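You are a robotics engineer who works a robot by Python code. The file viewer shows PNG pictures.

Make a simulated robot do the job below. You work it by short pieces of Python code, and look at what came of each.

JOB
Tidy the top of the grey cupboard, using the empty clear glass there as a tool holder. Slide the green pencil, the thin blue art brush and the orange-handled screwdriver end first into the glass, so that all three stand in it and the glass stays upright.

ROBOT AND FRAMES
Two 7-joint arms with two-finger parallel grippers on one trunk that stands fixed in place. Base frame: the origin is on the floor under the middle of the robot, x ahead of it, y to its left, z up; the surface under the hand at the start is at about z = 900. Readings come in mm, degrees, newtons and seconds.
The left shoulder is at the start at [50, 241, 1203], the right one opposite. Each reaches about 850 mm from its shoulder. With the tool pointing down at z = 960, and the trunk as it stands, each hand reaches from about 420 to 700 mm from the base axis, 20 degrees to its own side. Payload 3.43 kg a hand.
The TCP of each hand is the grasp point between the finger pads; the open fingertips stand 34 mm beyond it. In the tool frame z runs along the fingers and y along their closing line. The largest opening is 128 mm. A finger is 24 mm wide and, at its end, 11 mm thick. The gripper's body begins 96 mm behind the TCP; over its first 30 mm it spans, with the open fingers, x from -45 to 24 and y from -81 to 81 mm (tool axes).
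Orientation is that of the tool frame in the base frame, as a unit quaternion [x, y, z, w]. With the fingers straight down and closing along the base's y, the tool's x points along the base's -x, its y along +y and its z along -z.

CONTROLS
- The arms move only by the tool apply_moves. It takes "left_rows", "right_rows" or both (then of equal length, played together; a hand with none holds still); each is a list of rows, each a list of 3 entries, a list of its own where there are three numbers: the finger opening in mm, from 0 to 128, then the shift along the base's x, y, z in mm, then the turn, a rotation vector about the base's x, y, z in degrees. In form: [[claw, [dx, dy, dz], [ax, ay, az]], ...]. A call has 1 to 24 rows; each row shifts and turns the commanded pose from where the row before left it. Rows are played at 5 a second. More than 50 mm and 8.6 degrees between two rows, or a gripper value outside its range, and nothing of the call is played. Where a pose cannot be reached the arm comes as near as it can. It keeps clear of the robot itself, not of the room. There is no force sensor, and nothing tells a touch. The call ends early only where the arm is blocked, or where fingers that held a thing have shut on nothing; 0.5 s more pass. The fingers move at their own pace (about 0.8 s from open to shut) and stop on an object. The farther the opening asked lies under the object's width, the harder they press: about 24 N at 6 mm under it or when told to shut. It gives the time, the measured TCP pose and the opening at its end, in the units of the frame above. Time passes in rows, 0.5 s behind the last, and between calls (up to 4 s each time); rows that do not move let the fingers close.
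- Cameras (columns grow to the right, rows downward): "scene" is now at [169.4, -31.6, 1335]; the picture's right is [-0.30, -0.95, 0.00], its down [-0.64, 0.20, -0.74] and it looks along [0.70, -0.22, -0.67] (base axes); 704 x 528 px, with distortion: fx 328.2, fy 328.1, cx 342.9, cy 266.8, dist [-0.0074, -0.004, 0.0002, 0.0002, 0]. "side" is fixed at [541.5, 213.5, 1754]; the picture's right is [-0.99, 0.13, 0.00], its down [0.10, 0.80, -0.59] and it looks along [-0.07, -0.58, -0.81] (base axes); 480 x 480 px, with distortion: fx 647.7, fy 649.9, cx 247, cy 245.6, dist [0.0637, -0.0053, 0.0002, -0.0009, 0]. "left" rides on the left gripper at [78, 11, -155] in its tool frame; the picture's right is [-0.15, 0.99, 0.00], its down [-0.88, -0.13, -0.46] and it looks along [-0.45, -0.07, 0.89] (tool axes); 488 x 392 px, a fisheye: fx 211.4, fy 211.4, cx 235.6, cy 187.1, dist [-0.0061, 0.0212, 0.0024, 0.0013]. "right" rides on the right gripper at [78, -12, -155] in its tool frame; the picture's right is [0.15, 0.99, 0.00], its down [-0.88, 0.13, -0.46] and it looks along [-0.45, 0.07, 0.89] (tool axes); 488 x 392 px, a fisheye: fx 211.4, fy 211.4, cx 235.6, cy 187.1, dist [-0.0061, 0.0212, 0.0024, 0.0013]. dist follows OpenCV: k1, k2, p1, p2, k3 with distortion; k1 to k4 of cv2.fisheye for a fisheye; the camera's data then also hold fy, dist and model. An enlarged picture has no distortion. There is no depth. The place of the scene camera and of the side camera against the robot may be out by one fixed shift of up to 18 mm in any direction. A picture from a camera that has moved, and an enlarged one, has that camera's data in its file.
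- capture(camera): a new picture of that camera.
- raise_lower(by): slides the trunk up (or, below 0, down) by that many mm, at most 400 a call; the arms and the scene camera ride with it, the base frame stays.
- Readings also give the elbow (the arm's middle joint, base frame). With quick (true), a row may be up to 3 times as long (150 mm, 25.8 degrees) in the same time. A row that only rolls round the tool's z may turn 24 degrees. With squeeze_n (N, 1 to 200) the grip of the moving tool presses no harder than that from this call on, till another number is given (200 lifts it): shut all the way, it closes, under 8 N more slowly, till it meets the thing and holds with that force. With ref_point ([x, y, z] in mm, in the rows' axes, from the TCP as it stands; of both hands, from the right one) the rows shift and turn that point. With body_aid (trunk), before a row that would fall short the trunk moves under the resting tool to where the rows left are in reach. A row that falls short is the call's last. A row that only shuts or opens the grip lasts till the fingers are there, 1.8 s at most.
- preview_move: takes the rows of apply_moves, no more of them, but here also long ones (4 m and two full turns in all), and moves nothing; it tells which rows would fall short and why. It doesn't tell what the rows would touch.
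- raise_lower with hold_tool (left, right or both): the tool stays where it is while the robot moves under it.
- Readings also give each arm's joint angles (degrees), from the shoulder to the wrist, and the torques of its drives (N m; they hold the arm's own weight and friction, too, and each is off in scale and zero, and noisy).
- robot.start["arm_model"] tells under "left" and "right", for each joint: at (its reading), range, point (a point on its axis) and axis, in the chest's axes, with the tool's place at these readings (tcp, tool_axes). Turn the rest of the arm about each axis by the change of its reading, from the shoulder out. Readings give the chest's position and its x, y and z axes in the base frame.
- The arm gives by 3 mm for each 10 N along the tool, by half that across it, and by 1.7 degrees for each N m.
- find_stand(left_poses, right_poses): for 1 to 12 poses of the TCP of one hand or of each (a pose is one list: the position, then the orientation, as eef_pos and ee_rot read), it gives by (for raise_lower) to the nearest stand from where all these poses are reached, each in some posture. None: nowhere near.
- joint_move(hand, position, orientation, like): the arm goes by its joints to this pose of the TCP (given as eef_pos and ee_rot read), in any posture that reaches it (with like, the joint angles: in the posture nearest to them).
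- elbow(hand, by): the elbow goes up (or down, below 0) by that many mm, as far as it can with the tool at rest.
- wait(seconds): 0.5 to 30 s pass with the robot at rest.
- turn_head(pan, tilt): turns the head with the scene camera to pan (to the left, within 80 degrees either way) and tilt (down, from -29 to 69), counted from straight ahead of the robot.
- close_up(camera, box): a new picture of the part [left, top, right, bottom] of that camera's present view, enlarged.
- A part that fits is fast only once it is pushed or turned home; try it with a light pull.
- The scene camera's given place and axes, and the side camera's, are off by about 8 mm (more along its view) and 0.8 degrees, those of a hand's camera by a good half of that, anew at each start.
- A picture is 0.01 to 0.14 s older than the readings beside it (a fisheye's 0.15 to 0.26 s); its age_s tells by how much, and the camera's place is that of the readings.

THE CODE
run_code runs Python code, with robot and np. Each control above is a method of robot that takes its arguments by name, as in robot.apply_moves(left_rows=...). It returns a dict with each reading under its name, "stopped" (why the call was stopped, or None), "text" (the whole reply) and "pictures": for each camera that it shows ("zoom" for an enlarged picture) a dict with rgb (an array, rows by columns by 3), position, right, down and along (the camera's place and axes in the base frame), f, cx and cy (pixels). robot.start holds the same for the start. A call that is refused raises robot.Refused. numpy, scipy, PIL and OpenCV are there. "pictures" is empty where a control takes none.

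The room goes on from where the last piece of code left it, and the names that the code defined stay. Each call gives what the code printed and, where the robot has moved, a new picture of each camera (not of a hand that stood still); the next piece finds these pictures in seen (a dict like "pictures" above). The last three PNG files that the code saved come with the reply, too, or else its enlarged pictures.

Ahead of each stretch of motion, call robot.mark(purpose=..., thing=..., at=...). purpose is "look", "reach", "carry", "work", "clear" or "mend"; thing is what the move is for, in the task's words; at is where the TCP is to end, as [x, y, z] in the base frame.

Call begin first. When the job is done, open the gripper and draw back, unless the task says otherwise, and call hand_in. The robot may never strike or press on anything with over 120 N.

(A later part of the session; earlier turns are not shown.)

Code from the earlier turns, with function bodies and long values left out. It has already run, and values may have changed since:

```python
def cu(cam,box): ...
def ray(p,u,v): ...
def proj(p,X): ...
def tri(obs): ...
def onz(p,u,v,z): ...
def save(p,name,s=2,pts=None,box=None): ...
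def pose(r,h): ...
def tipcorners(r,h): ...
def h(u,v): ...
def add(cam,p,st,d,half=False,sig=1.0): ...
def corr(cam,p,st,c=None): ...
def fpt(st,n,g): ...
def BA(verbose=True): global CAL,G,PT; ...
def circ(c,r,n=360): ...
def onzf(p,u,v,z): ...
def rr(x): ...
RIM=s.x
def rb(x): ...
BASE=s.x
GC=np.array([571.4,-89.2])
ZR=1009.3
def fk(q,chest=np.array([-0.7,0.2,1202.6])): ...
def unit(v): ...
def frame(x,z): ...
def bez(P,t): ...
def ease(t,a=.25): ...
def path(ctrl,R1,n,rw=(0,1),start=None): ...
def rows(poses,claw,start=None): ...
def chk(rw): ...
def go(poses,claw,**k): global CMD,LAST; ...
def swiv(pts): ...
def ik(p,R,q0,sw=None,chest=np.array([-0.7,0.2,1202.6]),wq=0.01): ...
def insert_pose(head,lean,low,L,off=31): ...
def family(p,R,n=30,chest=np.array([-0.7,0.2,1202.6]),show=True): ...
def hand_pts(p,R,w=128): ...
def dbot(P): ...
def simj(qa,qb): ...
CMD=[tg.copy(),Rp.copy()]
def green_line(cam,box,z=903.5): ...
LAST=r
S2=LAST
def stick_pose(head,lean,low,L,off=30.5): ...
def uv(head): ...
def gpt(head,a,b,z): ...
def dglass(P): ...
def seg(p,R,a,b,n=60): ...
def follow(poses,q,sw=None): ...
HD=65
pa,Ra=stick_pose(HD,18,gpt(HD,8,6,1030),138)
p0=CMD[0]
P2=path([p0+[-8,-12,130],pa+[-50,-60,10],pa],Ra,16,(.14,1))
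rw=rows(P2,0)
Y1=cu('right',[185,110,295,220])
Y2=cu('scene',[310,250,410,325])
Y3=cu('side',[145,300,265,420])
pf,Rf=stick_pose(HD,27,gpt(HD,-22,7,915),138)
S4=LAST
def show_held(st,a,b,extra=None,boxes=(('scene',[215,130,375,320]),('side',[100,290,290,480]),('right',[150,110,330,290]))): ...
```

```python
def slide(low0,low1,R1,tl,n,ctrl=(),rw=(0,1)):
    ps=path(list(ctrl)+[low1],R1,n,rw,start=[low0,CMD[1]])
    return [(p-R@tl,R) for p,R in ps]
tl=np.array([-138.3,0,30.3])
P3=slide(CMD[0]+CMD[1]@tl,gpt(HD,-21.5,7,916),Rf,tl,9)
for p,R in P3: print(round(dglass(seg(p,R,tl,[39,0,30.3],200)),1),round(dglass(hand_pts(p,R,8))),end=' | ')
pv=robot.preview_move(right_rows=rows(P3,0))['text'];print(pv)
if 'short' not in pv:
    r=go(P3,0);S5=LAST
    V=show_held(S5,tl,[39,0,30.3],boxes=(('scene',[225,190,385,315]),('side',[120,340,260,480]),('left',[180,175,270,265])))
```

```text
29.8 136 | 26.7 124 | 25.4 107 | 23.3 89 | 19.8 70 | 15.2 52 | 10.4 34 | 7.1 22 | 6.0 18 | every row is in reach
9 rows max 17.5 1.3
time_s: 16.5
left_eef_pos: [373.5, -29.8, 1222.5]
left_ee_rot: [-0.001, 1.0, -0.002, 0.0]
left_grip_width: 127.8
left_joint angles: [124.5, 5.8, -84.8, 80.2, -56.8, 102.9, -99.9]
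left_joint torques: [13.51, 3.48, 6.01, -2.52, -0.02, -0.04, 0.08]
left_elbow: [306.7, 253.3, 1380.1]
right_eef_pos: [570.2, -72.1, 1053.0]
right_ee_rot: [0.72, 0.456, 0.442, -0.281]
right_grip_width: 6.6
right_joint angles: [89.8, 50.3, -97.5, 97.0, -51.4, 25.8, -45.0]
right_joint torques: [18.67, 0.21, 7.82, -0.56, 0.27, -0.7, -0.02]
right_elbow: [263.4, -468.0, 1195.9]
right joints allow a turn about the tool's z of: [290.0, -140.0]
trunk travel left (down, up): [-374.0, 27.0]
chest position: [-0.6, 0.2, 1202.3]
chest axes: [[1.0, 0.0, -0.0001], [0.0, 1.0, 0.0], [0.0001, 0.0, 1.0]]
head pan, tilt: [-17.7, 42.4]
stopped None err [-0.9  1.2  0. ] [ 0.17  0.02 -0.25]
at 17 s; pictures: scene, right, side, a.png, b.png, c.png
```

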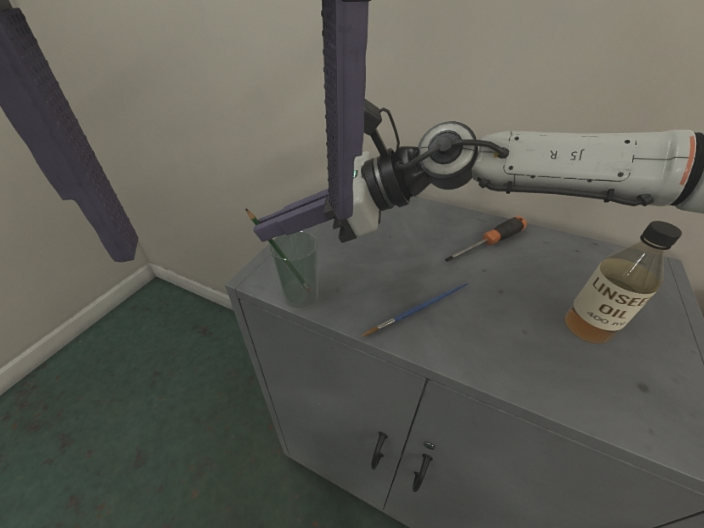

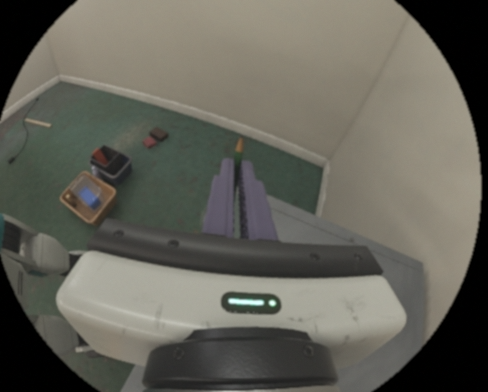

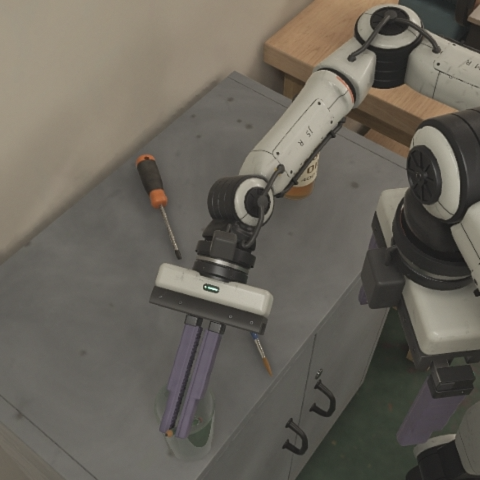

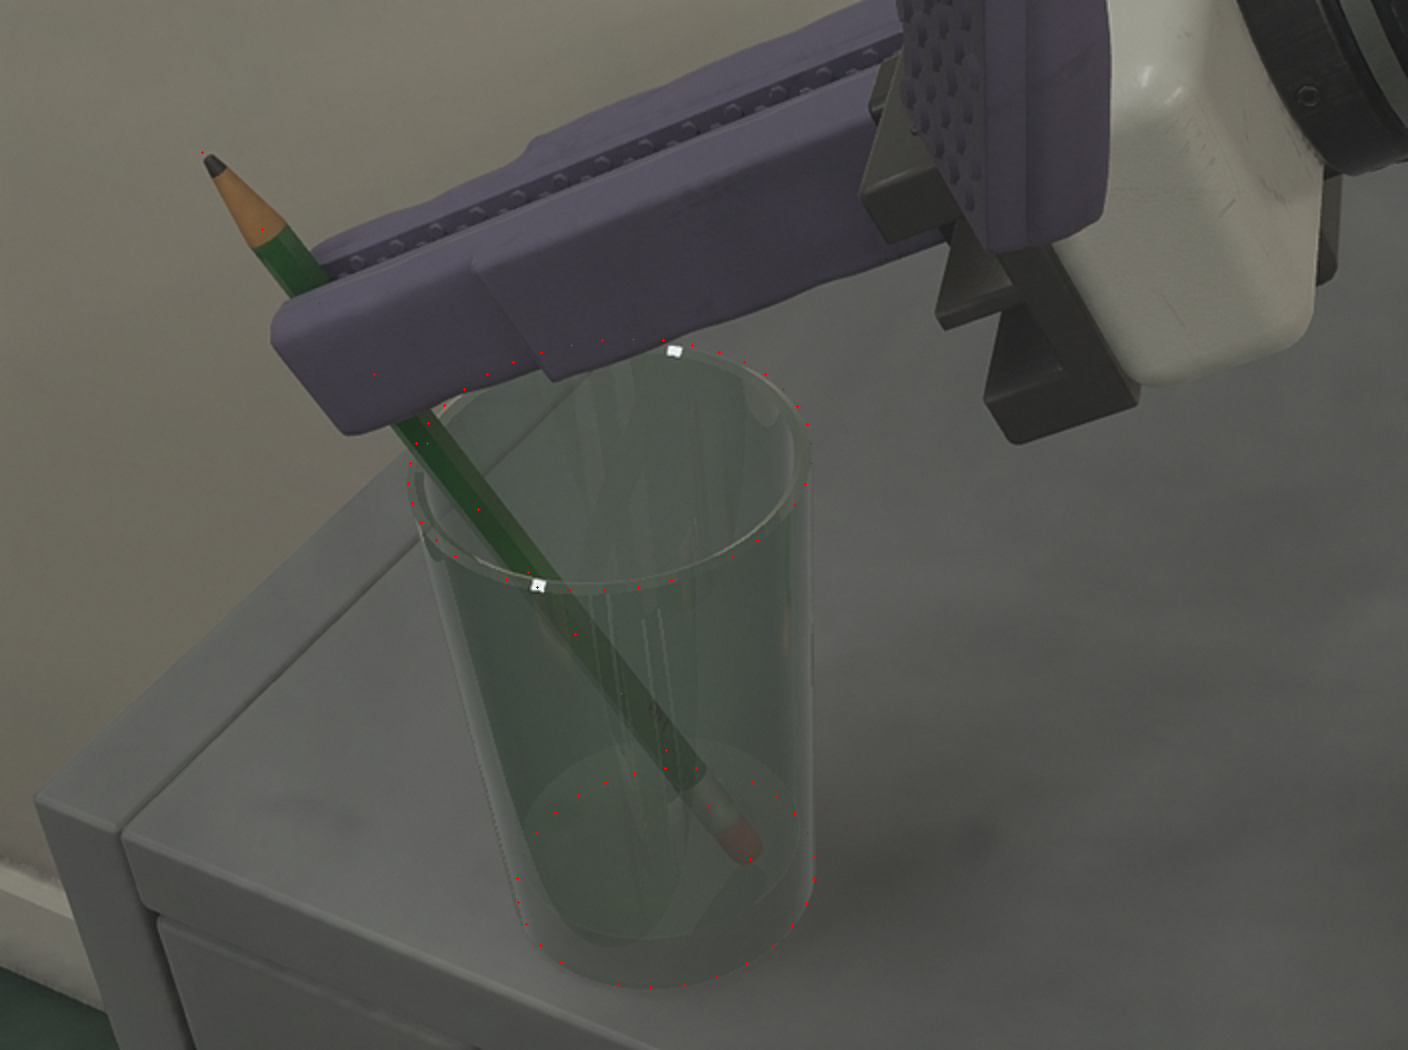

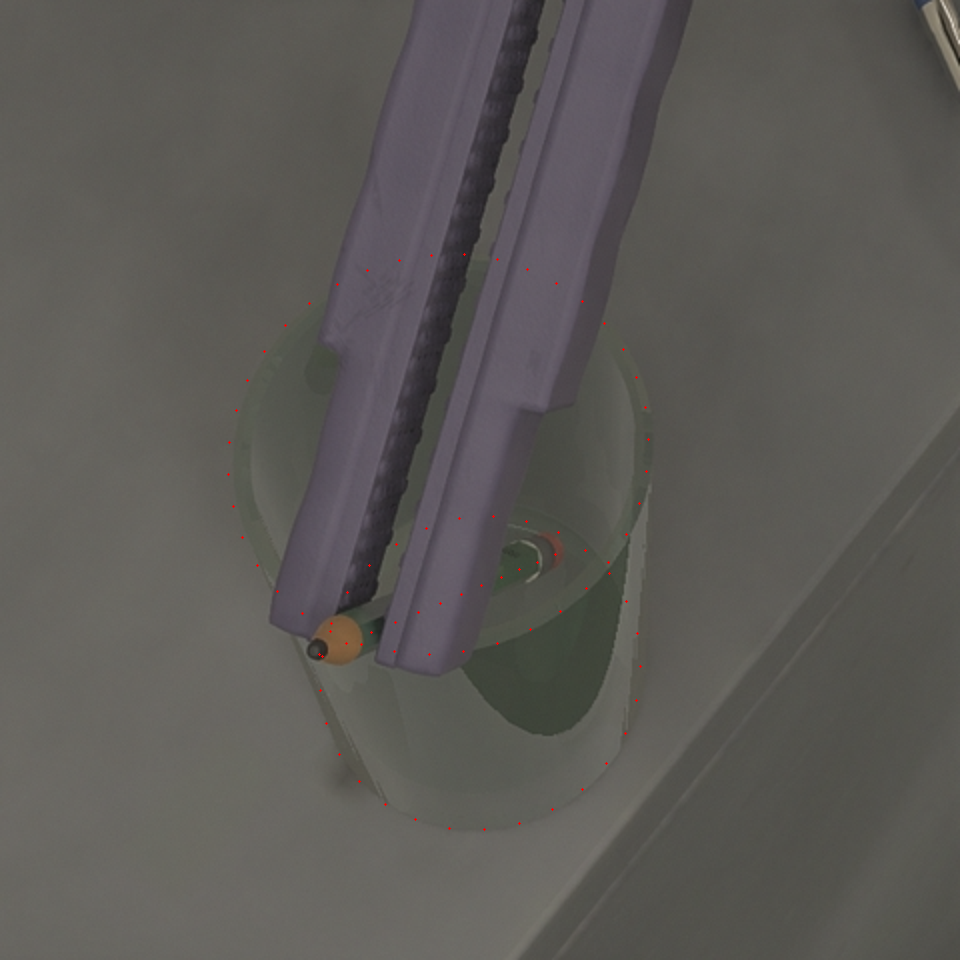

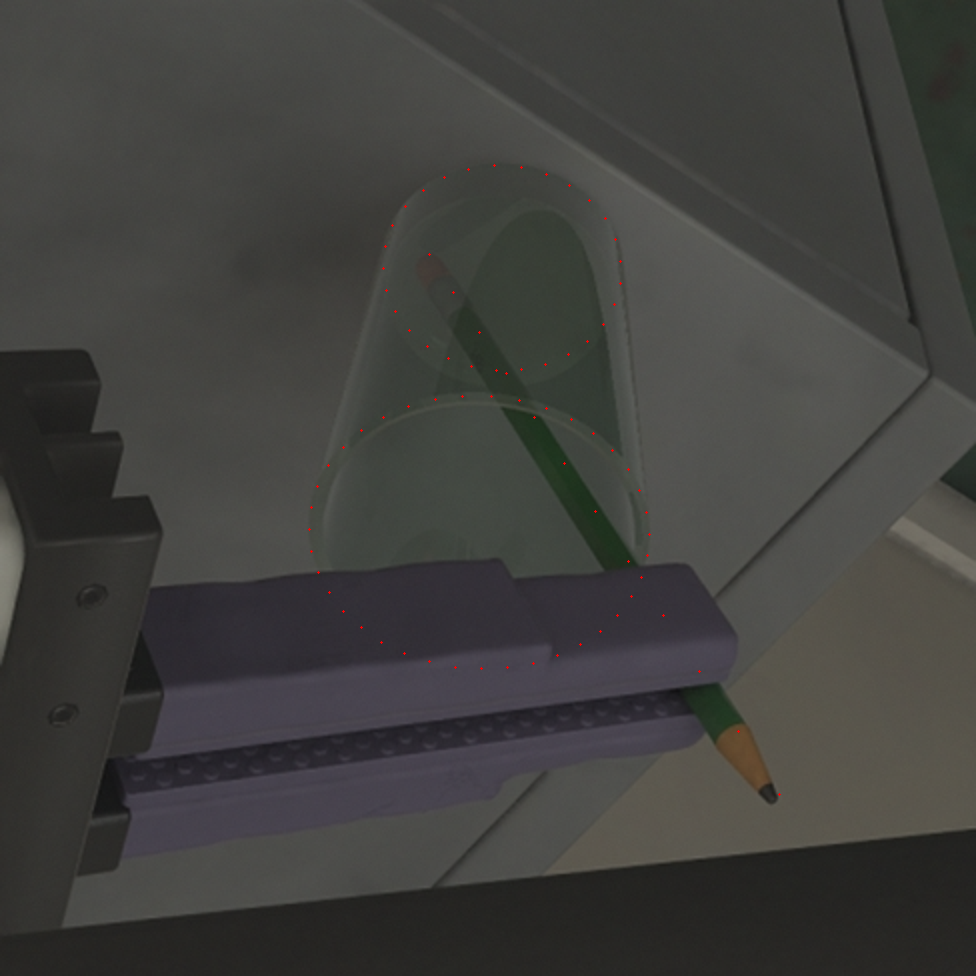

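```python
db=unit((PT['btip']-PT['bend'])*[1,1,0]);gb=PT['bend']+143*db;Rb=frame(db,[0,0,-1])
preb=np.array([gb[0],gb[1],960.])
p0,R0=CMD
P4=path([p0-R0[:,2]*110,preb+[0,0,95],preb],Rb,15,(.15,.97))
chk(rows(P4,30));print([round(dglass(hand_pts(p,R,30))) for p,R in P4])
pv=robot.preview_move(right_rows=rows(P4,30))['text'];print(pv)
if 'short' not in pv and min(dglass(hand_pts(p,R,30)) for p,R in P4)>12:
    robot.mark(purpose='clear',thing='green pencil',at=p0.round(1).tolist())
    robot.apply_moves(right_rows=[[30,[0,0,0],[0,0,0]]])
    robot.mark(purpose='reach',thing='thin blue art brush',at=[round(float(gb[0]),1),round(float(gb[1]),1),934.])
    r=go(P4,30);S6=LAST
    V=show_held(S6,None,None,np.array([PT[k] for k in PT if k[0] in 'bd']),boxes=(('scene',[235,190,395,315]),('side',[120,340,260,480]),('right',[165,70,325,230])))
```

```text
15 rows max 24.5 7.4
[20, 24, 30, 34, 36, 45, 54, 63, 75, 89, 103, 113, 103, 92, 89]
every row is in reach
15 rows max 24.5 7.4
time_s: 20.6
left_eef_pos: [373.3, -29.8, 1222.6]
left_ee_rot: [-0.001, 1.0, -0.002, 0.0]
left_grip_width: 127.8
left_joint angles: [124.5, 5.8, -84.8, 80.3, -56.8, 102.9, -99.9]
left_joint torques: [13.12, 3.8, 6.17, -2.54, -0.01, -0.1, 0.12]
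left_elbow: [306.7, 253.3, 1380.1]
right_eef_pos: [470.0, -239.2, 958.5]
right_ee_rot: [0.628, 0.778, 0.002, 0.0]
right_grip_width: 29.5
right_joint angles: [106.1, 46.7, -112.9, 100.8, -81.1, 77.1, -51.5]
right_joint torques: [17.73, -1.39, 6.9, -1.43, 0.0, -0.14, 0.0]
right_elbow: [268.0, -454.0, 1257.1]
right joints allow a turn about the tool's z of: [230.0, -120.0]
trunk travel left (down, up): [-374.0, 27.0]
chest position: [-0.7, 0.2, 1202.6]
chest axes: [[1.0, 0.0, 0.0], [0.0, 1.0, 0.0], [0.0, 0.0, 1.0]]
head pan, tilt: [-17.7, 42.4]
stopped None err [-0.4 -1.1 -1.5] [ 0.18 -0.14 -0.41]
at 21 s; pictures: scene, right, side, a.png, b.png, c.png
```

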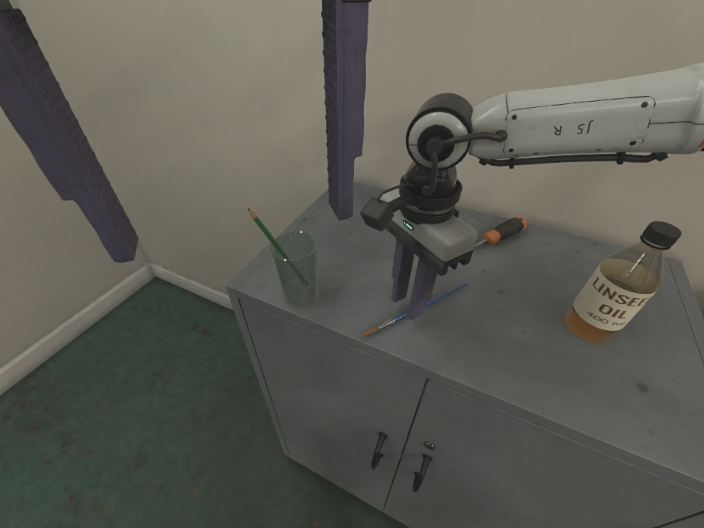

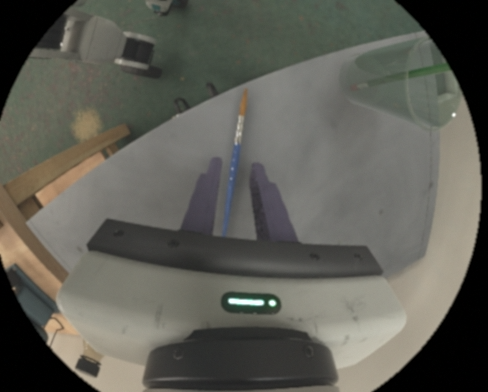

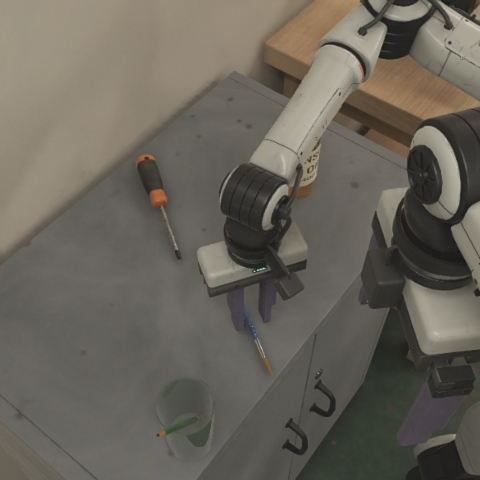

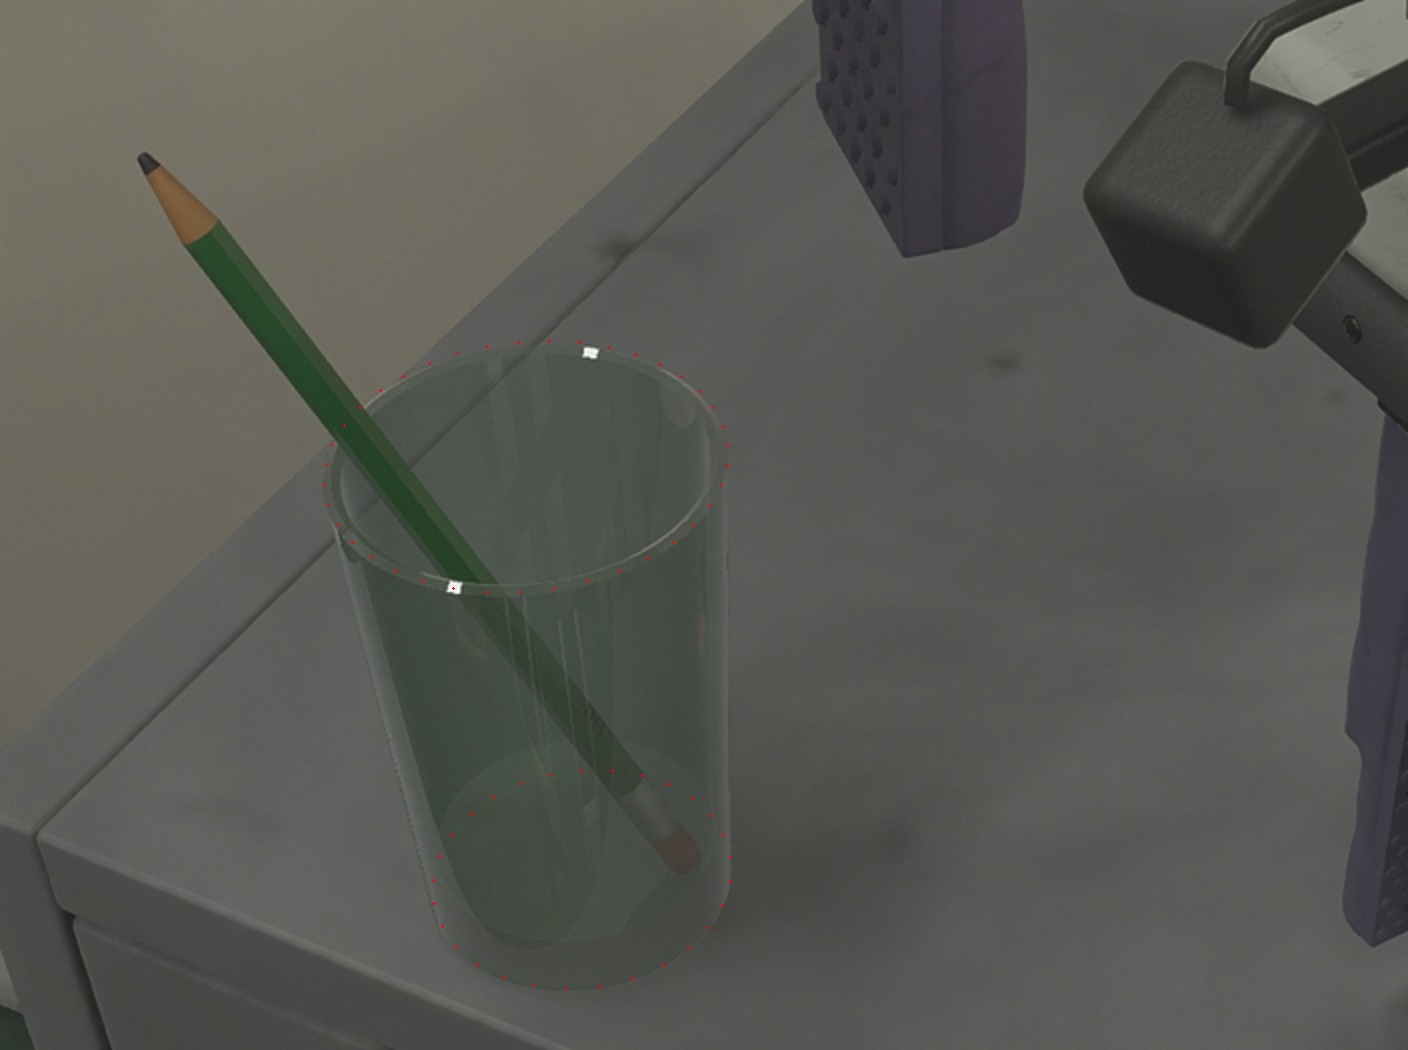

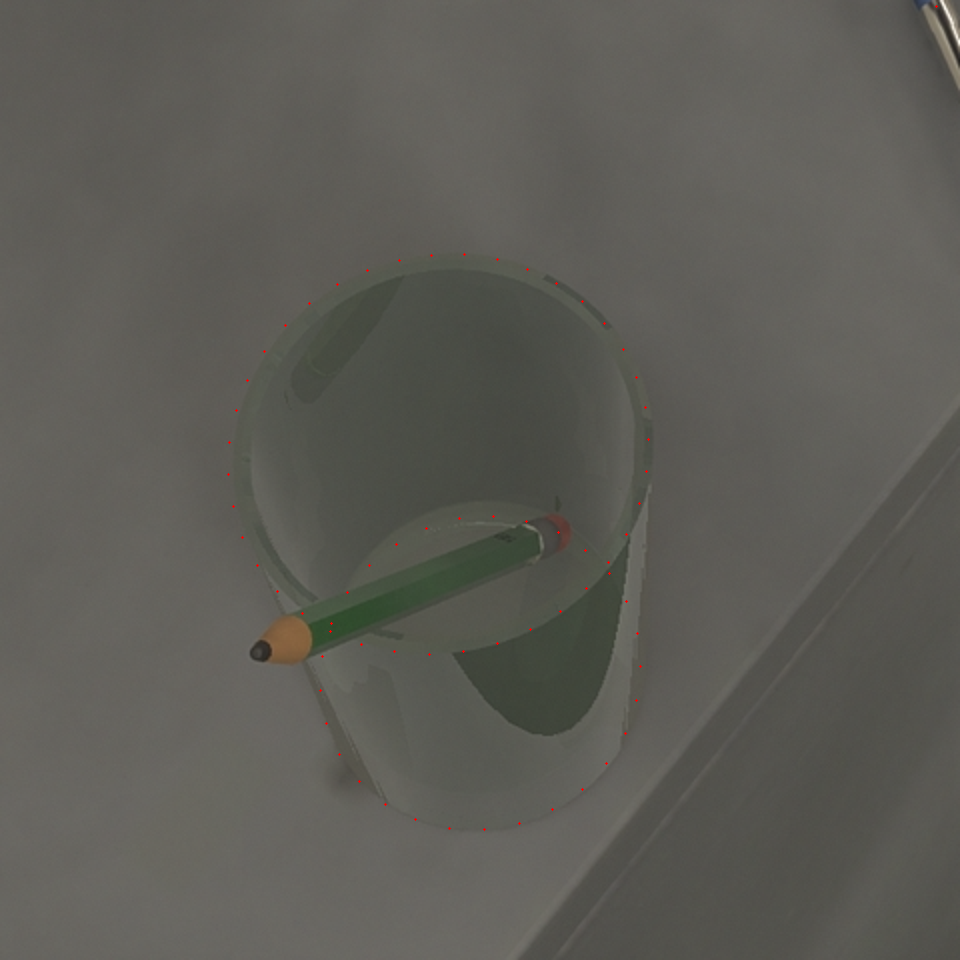

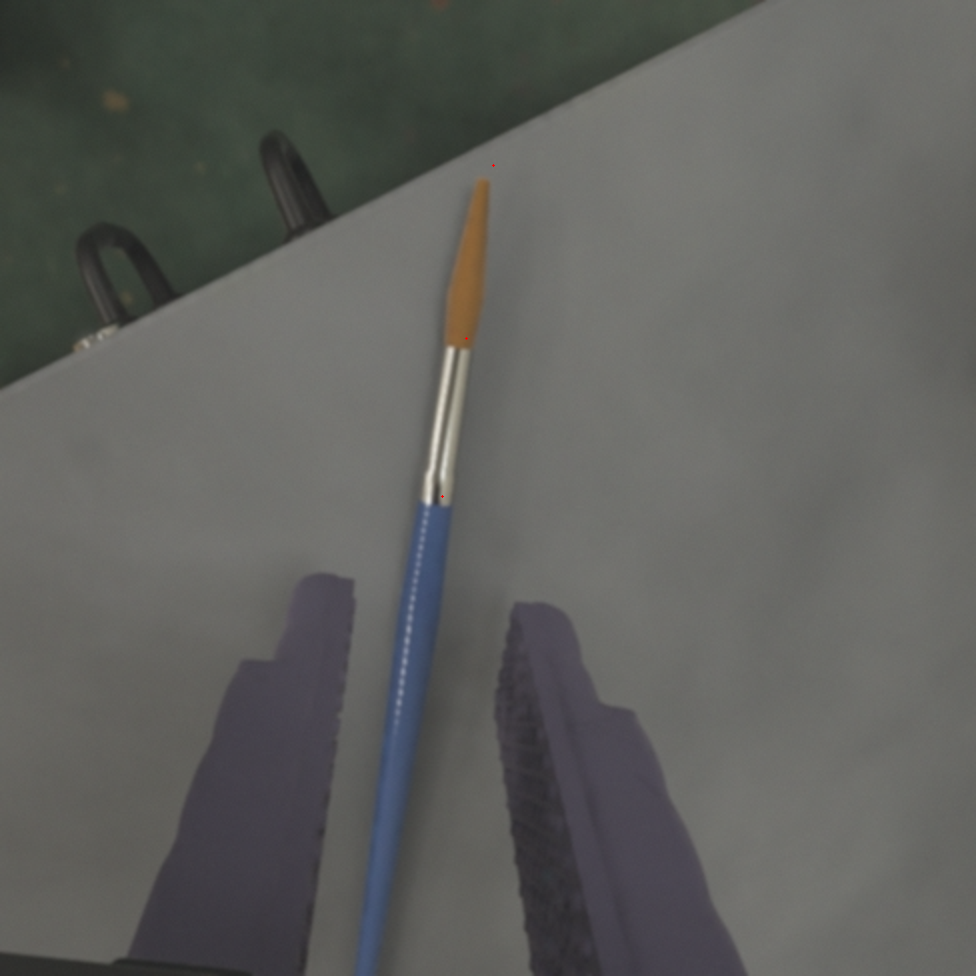

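```python
ptop=tri([(V[0],*h(143,156)),(V[1],*h(257,652))]);plow=tri([(V[0],*h(691,868)),(V[1],*h(556,530))]);print(ptop,plow,np.linalg.norm(ptop[0]-plow[0]))
r=go(path([[gb[0]-.3,gb[1]+.5,935.6]],Rb,4),24);S7=LAST
V2=show_held(S7,None,None,np.array([PT[k] for k in PT if k[0] in 'bd']),boxes=(('scene',[350,255,490,360]),('side',[190,240,330,380]),('right',[165,70,325,230])))
```

```text
(array([ 599.2,  -35.6, 1067.1]), [0.2, 0.2]) (array([ 554.1, -109.3,  913.3]), [0.5, 0.5]) 176.4090133751674
4 rows max 8.1 0.0
time_s: 21.7
left_eef_pos: [373.4, -29.7, 1222.5]
left_ee_rot: [-0.001, 1.0, -0.002, 0.0]
left_grip_width: 127.8
left_joint angles: [124.5, 5.8, -84.8, 80.3, -56.8, 102.9, -99.9]
left_joint torques: [13.64, 3.27, 6.2, -2.63, -0.01, -0.04, 0.09]
left_elbow: [306.7, 253.3, 1380.1]
right_eef_pos: [469.3, -237.0, 934.4]
right_ee_rot: [0.628, 0.778, 0.002, 0.0]
right_grip_width: 24.4
right_joint angles: [103.4, 46.3, -113.7, 100.5, -83.2, 74.6, -51.0]
right_joint torques: [17.96, -1.79, 6.75, -1.42, -0.01, -0.12, -0.01]
right_elbow: [275.2, -451.6, 1246.7]
right joints allow a turn about the tool's z of: [230.0, -120.0]
trunk travel left (down, up): [-374.0, 27.0]
chest position: [-0.7, 0.2, 1202.6]
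chest axes: [[1.0, 0.0, 0.0], [0.0, 1.0, 0.0], [0.0, 0.0, 1.0]]
head pan, tilt: [-17.7, 42.4]
stopped None err [-0.8  0.6 -1.2] [ 0.18 -0.14 -0.41]
at 22 s; pictures: scene, right, side, a.png, b.png, c.png
```

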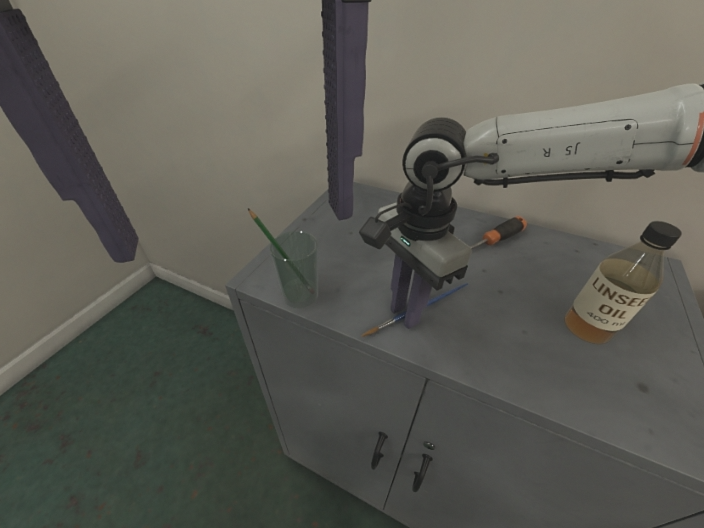

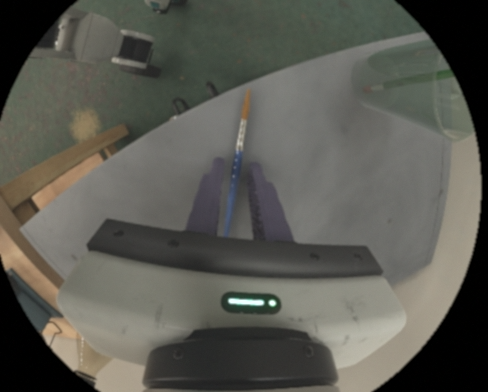

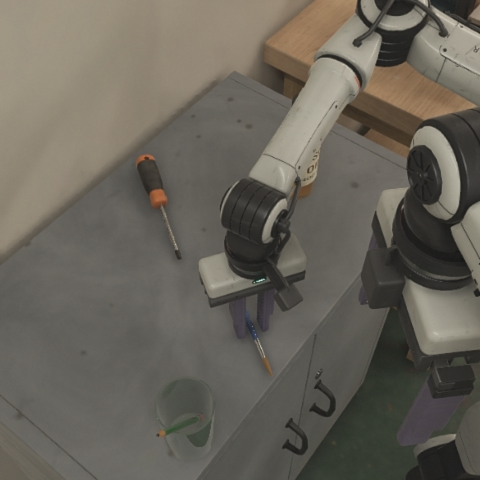

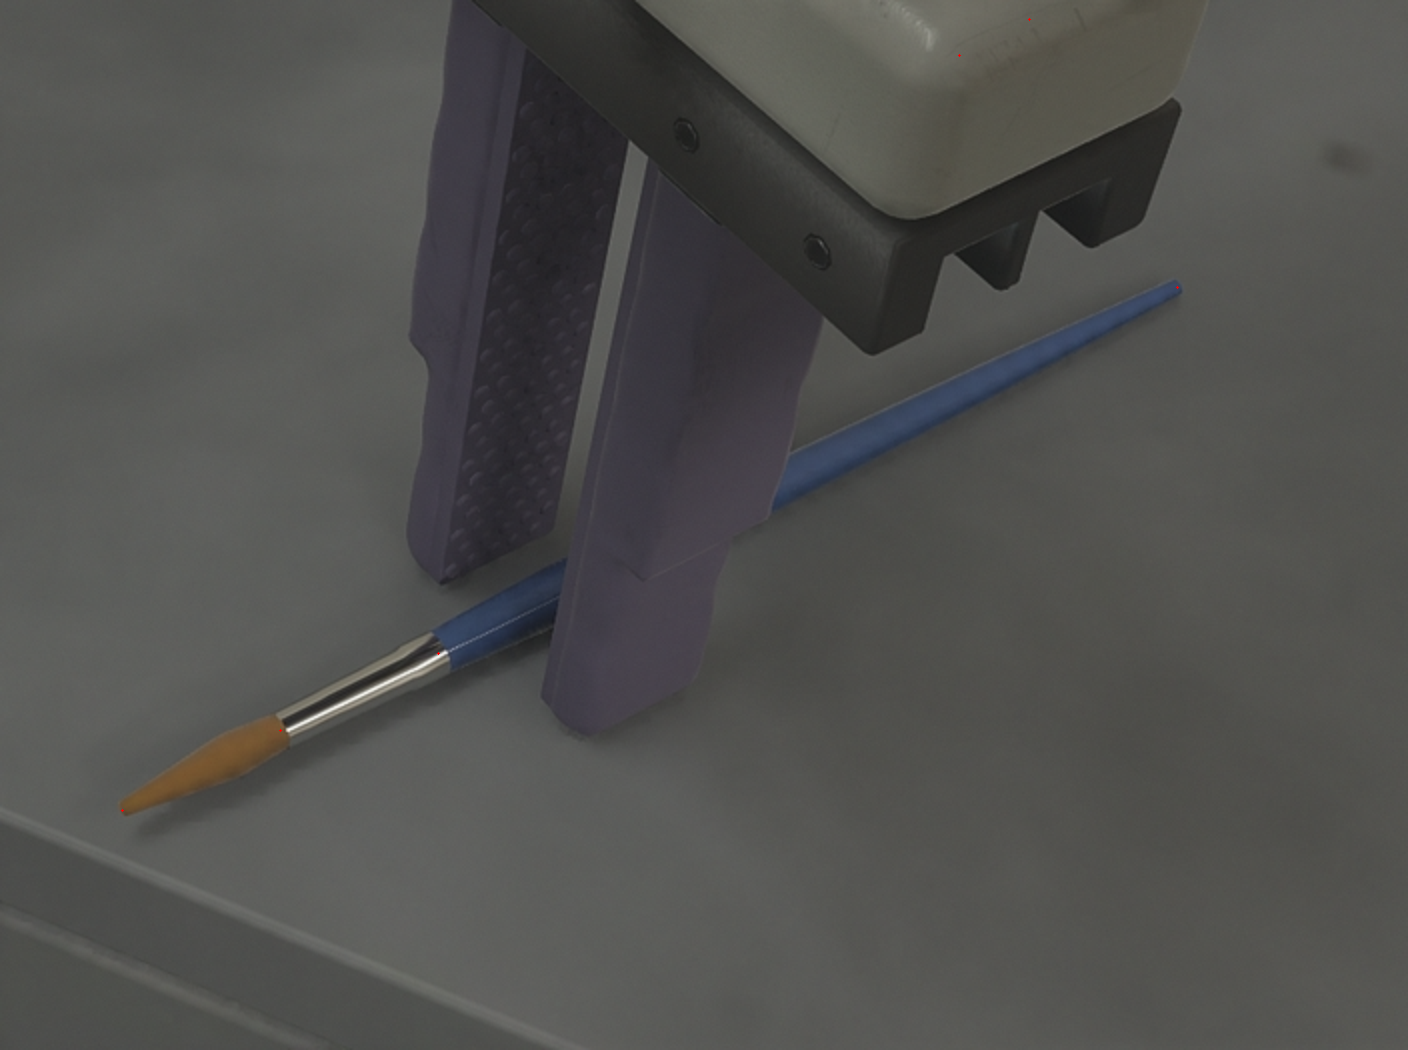

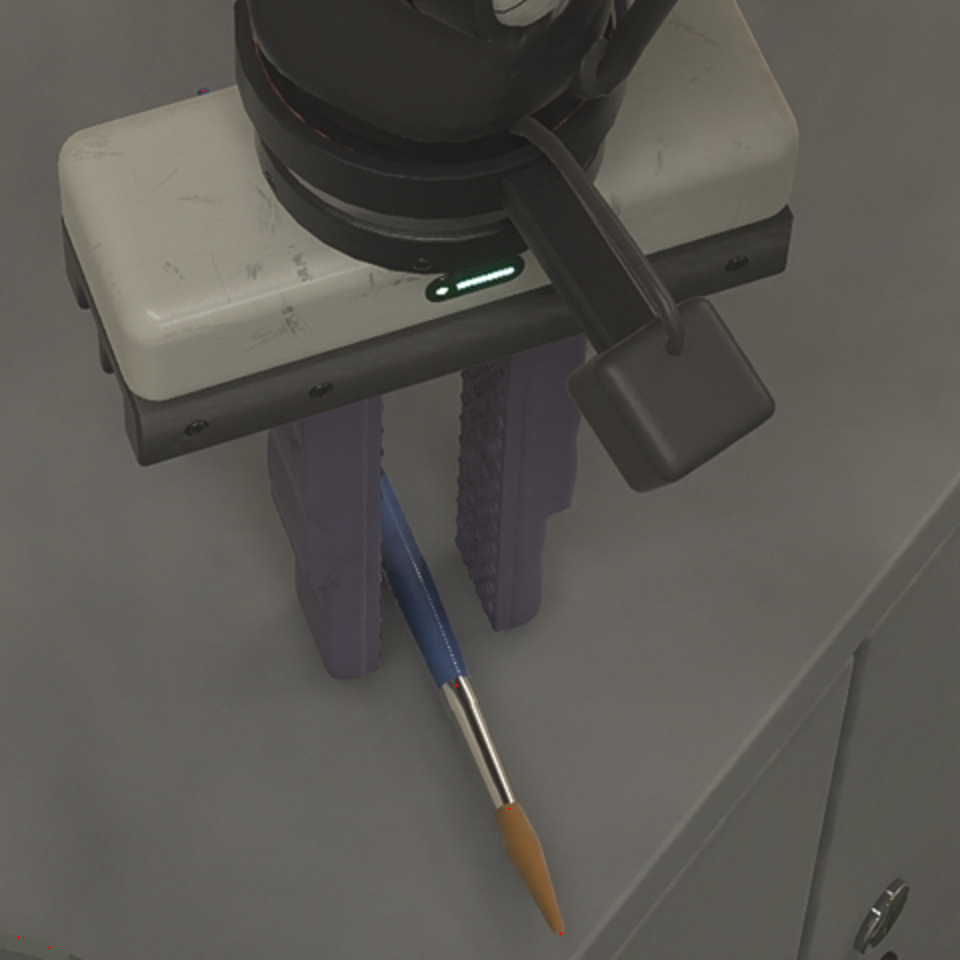

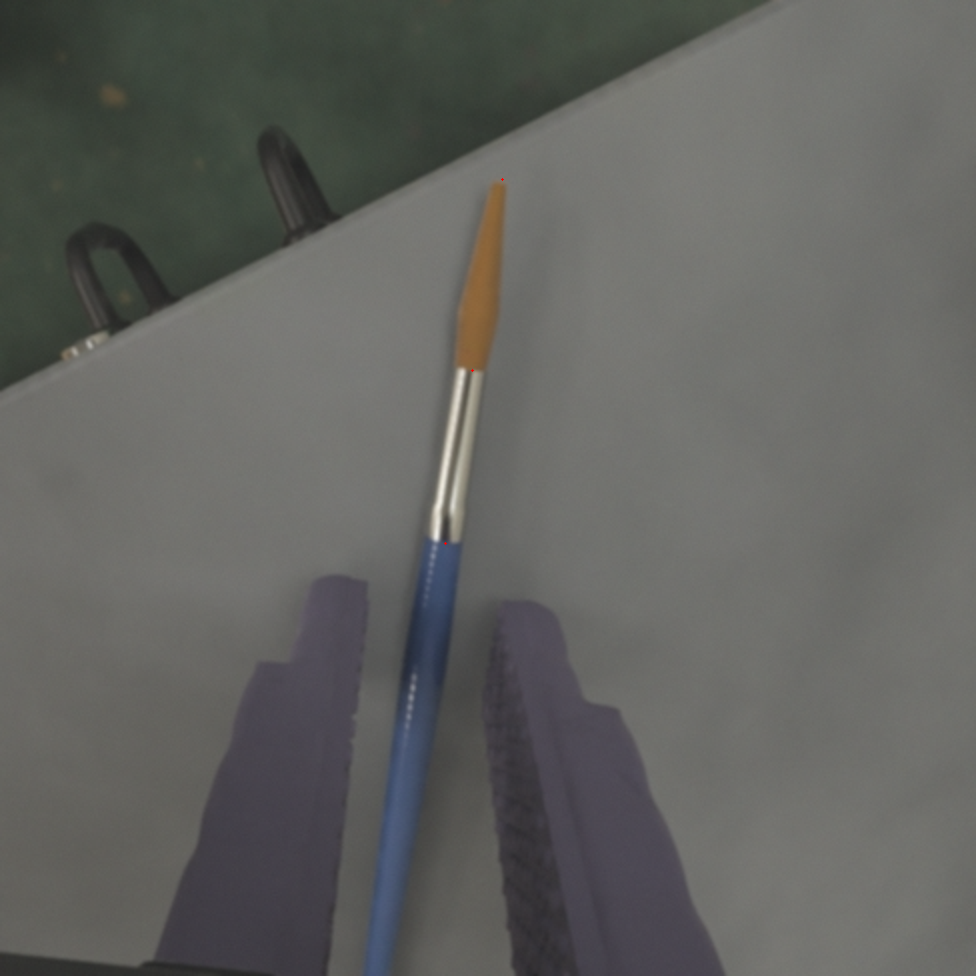

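```python
r=go([tuple(CMD)],0);S8=LAST
p,R=pose(S8,'right');tb=R.T@(PT['bend']-p);tb2=R.T@(PT['btip']-p);print(tb,tb2)
PEN=np.linspace(plow[0],ptop[0],300)
from scipy.spatial.distance import cdist
def chord(head,off,r0,r1,z0=915):
    lo=gpt(head,-np.sqrt(r0**2-off**2),off,z0);hi=gpt(head,np.sqrt(r1**2-off**2),off,ZR);return lo,unit(hi-lo)
for hb in (150,165,180):
  for ob in (6,8,10):
    lo,a=chord(hb,ob,24.5,26.5);B=np.linspace(lo,lo+225*a,300)
    s=''
    for hs in (-75,-60,-45):
      for os_ in (5,8):
        l2,a2=chord(hs,os_,24,23);D=np.linspace(l2,l2+110*a2,200);s+=f' ({hs},{os_}): {cdist(D,PEN).min():.1f}/{cdist(D,B).min():.1f}'
    print(hb,ob,round(cdist(B,PEN).min(),1),s)
V2=show_held(S8,None,None,np.array([PT[k] for k in PT if k[0] in 'bd']),boxes=(('scene',[350,255,490,360]),))
```

```text
1 rows max 0.0 0.0
time_s: 23.0
left_eef_pos: [373.4, -29.7, 1222.5]
left_ee_rot: [-0.001, 1.0, -0.002, 0.0]
left_grip_width: 127.8
left_joint angles: [124.5, 5.8, -84.8, 80.3, -56.8, 102.9, -99.9]
left_joint torques: [13.84, 3.49, 5.8, -2.31, -0.04, -0.08, 0.07]
left_elbow: [306.7, 253.3, 1380.1]
right_eef_pos: [469.3, -237.0, 934.4]
right_ee_rot: [0.628, 0.778, 0.002, 0.0]
right_grip_width: 7.9
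right_joint angles: [103.4, 46.3, -113.7, 100.5, -83.2, 74.6, -51.0]
right_joint torques: [17.88, -1.53, 6.71, -1.51, 0.05, -0.08, -0.04]
right_elbow: [275.2, -451.6, 1246.7]
right joints allow a turn about the tool's z of: [230.0, -120.0]
trunk travel left (down, up): [-374.0, 27.0]
chest position: [-0.7, 0.2, 1202.6]
chest axes: [[1.0, 0.0, 0.0], [0.0, 1.0, 0.0], [0.0, 0.0, 1.0]]
head pan, tilt: [-17.7, 42.4]
stopped None err [-0.8  0.6 -1.2] [ 0.18 -0.14 -0.41]
[-144.34739513    1.75862497   33.01092931] [81.09092768  0.17024124 28.79495487]
150 6 6.9  (-75,5): 7.7/10.6 (-75,8): 10.3/13.3 (-60,5): 6.8/10.9 (-60,8): 9.2/13.8 (-45,5): 5.9/11.1 (-45,8): 8.0/14.1
150 8 8.2  (-75,5): 7.7/12.4 (-75,8): 10.3/15.1 (-60,5): 6.8/12.9 (-60,8): 9.2/15.7 (-45,5): 5.9/13.1 (-45,8): 8.0/16.0
150 10 9.4  (-75,5): 7.7/14.2 (-75,8): 10.3/17.0 (-60,5): 6.8/14.8 (-60,8): 9.2/17.7 (-45,5): 5.9/15.1 (-45,8): 8.0/18.0
165 6 7.9  (-75,5): 7.7/10.0 (-75,8): 10.3/12.5 (-60,5): 6.8/10.6 (-60,8): 9.2/13.3 (-45,5): 5.9/10.9 (-45,8): 8.0/13.8
165 8 9.3  (-75,5): 7.7/11.7 (-75,8): 10.3/14.2 (-60,5): 6.8/12.4 (-60,8): 9.2/15.1 (-45,5): 5.9/12.9 (-45,8): 8.0/15.7
165 10 10.8  (-75,5): 7.7/13.4 (-75,8): 10.3/15.9 (-60,5): 6.8/14.2 (-60,8): 9.2/17.0 (-45,5): 5.9/14.8 (-45,8): 8.0/17.7
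180 6 8.7  (-75,5): 7.7/9.2 (-75,8): 10.3/11.5 (-60,5): 6.8/10.0 (-60,8): 9.2/12.5 (-45,5): 5.9/10.6 (-45,8): 8.0/13.3
180 8 10.4  (-75,5): 7.7/10.8 (-75,8): 10.3/13.1 (-60,5): 6.8/11.7 (-60,8): 9.2/14.2 (-45,5): 5.9/12.4 (-45,8): 8.0/15.1
180 10 12.0  (-75,5): 7.7/12.4 (-75,8): 10.3/14.7 (-60,5): 6.8/13.4 (-60,8): 9.2/15.9 (-45,5): 5.9/14.2 (-45,8): 8.0/17.0
at 23 s; pictures: scene, right, side, a.png
```

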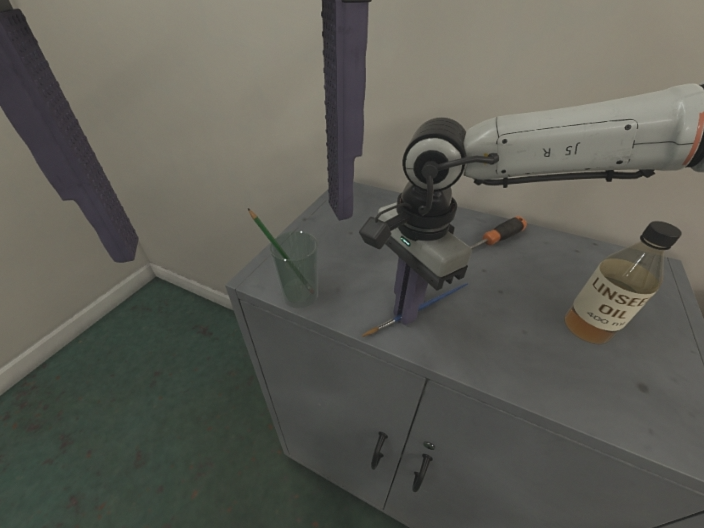

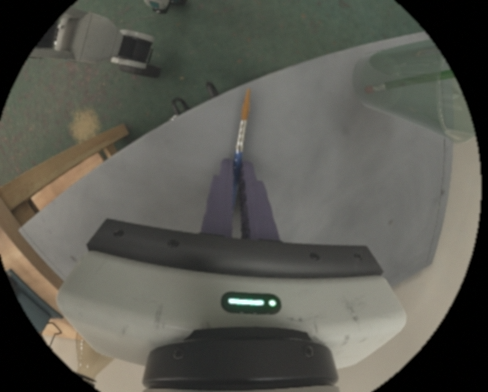

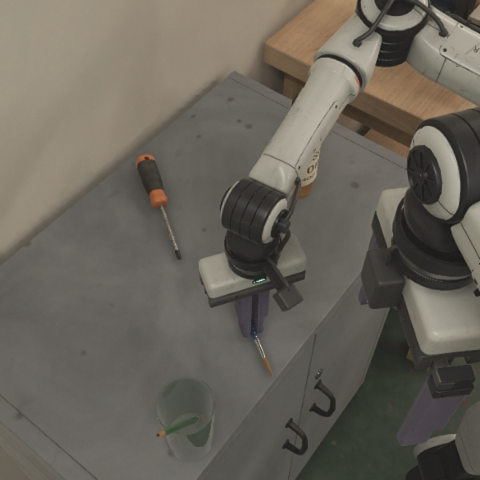

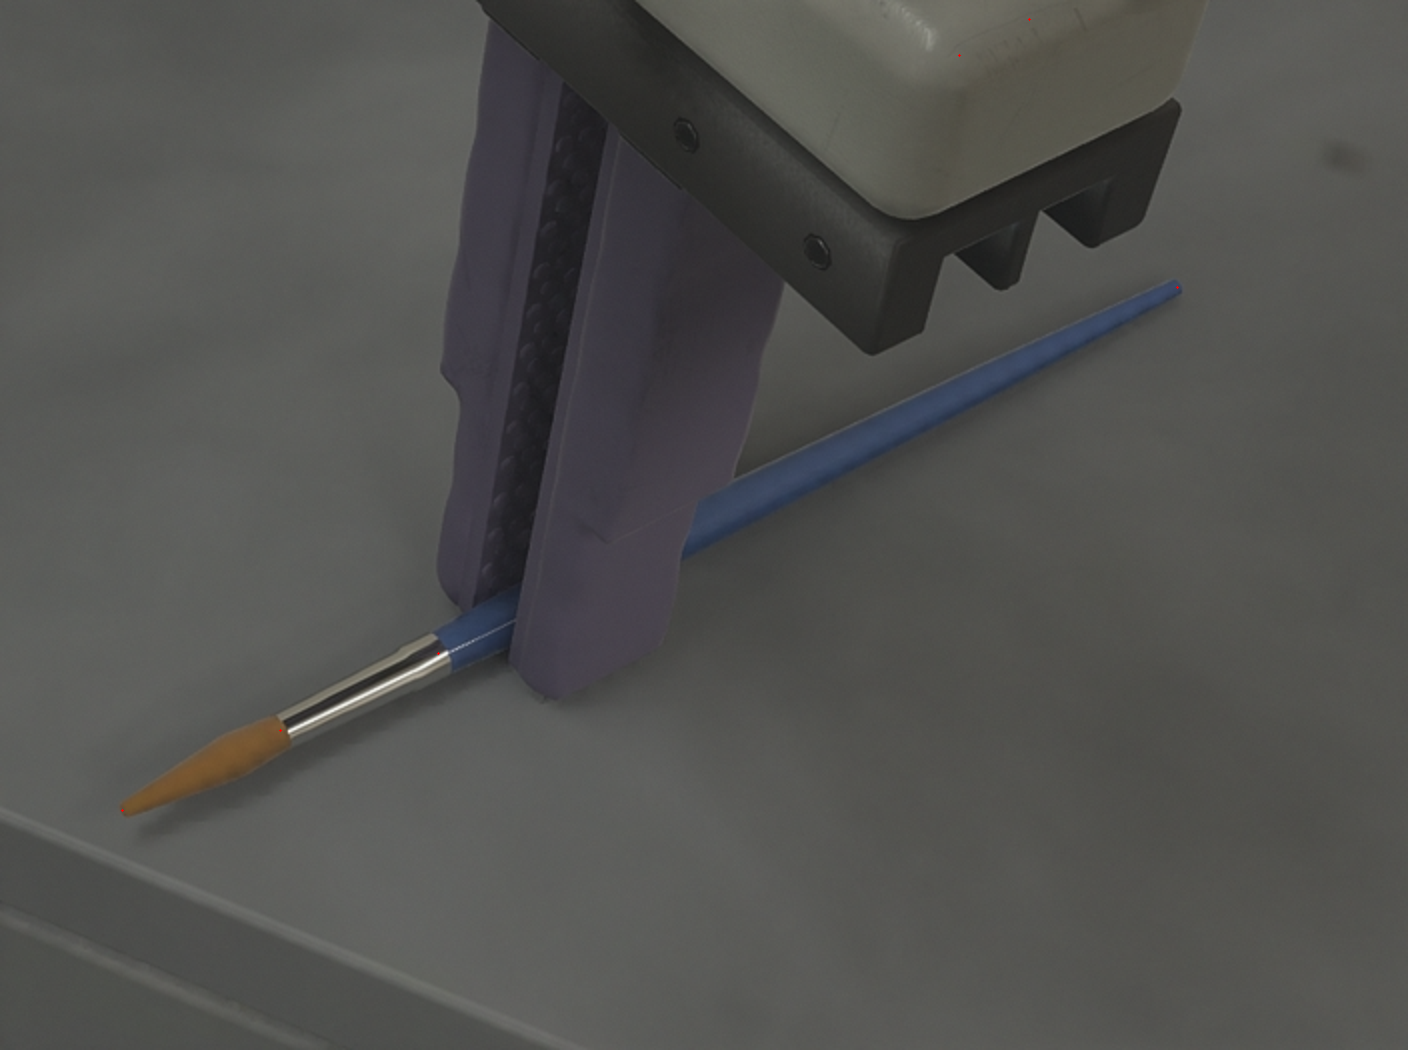

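```python
def held_R(a,head,t0,t1):
    # tool orientation so that the held axis t0->t1 (tool frame) lies along a, with the fingers heading 'head'
    u,v=uv(head);z=u-np.array([0,0,1])*(a@u)/a[2]
    W=frame(a,z);ta=unit(t1-t0);T=frame(ta,np.array([0,0,1.])-ta[2]*ta)
    return W@T.T
def leanv(head,deg): return uv(head)[0]*np.sin(np.radians(deg))+np.array([0,0,np.cos(np.radians(deg))])
HB=160;GH=80
lob,ab=chord(HB,8.5,24.5,26.5,914.5);Rbf=held_R(ab,GH,tb,tb2);pbf=lob-Rbf@tb
Rba=held_R(leanv(HB,19),GH,tb,tb2);pba=gpt(HB,14,8.5,1028)-Rba@tb
p0=CMD[0]
P5=path([p0+[0,0,110],pba+[-20,-55,10],pba],Rba,15,(.12,1))
chk(rows(P5,0))
for p,R in P5:
    sg=seg(p,R,tb,tb2);print(p.round(0),sg[0].round(0),round(dglass(sg)),round(cdist(sg,PEN).min()),round(dglass(hand_pts(p,R,8))))
P6=path([pbf],Rbf,8,start=P5[-1])
pv=robot.preview_move(right_rows=rows(P5+P6,0))['text'];print(pv)
if 'short' not in pv and min(dglass(seg(p,R,tb,tb2)) for p,R in P5)>15 and max(np.linalg.norm(x[2]) for x in rows(P5,0))<8.6:
    robot.mark(purpose='carry',thing='thin blue art brush',at=pbf.round(1).tolist())
    r=go(P5,0);S9=LAST
    V=show_held(S9,tb,tb2,PEN[::30],boxes=(('scene',[215,130,375,320]),('side',[130,300,310,480]),('left',[150,140,290,280])))
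```

```text
15 rows max 30.7 8.1
[ 470. -238.  940.] [ 503. -378.  907.] 106 113 80
[ 470. -237.  951.] [ 503. -378.  918.] 105 113 84
[ 471. -235.  971.] [ 504. -374.  933.] 102 115 97
[ 472. -230.  999.] [ 505. -365.  949.] 96 124 116
[ 473. -222. 1029.] [ 507. -350.  961.] 89 136 103
[ 476. -212. 1057.] [ 510. -329.  973.] 95 146 93
[ 478. -199. 1084.] [ 514. -304.  985.] 105 155 94
[ 482. -185. 1108.] [ 519. -275.  996.] 108 159 99
[ 486. -170. 1129.] [ 524. -244. 1006.] 101 156 107
[ 490. -155. 1146.] [ 531. -211. 1015.] 85 140 119
[ 494. -139. 1158.] [ 537. -177. 1022.] 59 113 130
[ 499. -124. 1165.] [ 545. -143. 1026.] 30 85 137
[ 502. -114. 1167.] [ 550. -115. 1027.] 18 62 141
[ 504. -108. 1167.] [ 554.  -98. 1028.] 24 48 143
[ 505. -106. 1167.] [ 555.  -92. 1028.] 26 44 144
every row is in reach
15 rows max 30.7 8.1
time_s: 26.5
left_eef_pos: [373.4, -29.6, 1222.6]
left_ee_rot: [-0.001, 1.0, -0.002, 0.0]
left_grip_width: 127.8
left_joint angles: [124.3, 5.9, -84.9, 80.7, -57.0, 102.6, -99.7]
left_joint torques: [14.04, 3.43, 6.05, -2.29, -0.01, -0.05, 0.13]
left_elbow: [306.2, 253.3, 1380.4]
right_eef_pos: [504.4, -104.8, 1165.7]
right_ee_rot: [0.481, 0.553, 0.585, -0.347]
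right_grip_width: 7.9
right_joint angles: [76.9, 61.3, -76.9, 99.7, -15.0, 42.7, -99.7]
right_joint torques: [16.11, 1.89, 8.32, -0.26, 0.95, -0.27, -0.08]
right_elbow: [213.9, -503.9, 1169.8]
right joints allow a turn about the tool's z of: [310.0, -110.0]
trunk travel left (down, up): [-374.0, 27.0]
chest position: [-0.3, 0.9, 1205.4]
chest axes: [[1.0, 0.0, 0.0], [0.0, 1.0, -0.0001], [0.0, 0.0001, 1.0]]
head pan, tilt: [-17.7, 42.4]
stopped None err [-0.6  1.1 -0.9] [ 0.16 -0.02  0.  ]
at 26 s; pictures: scene, right, side, a.png, b.png, c.png
```

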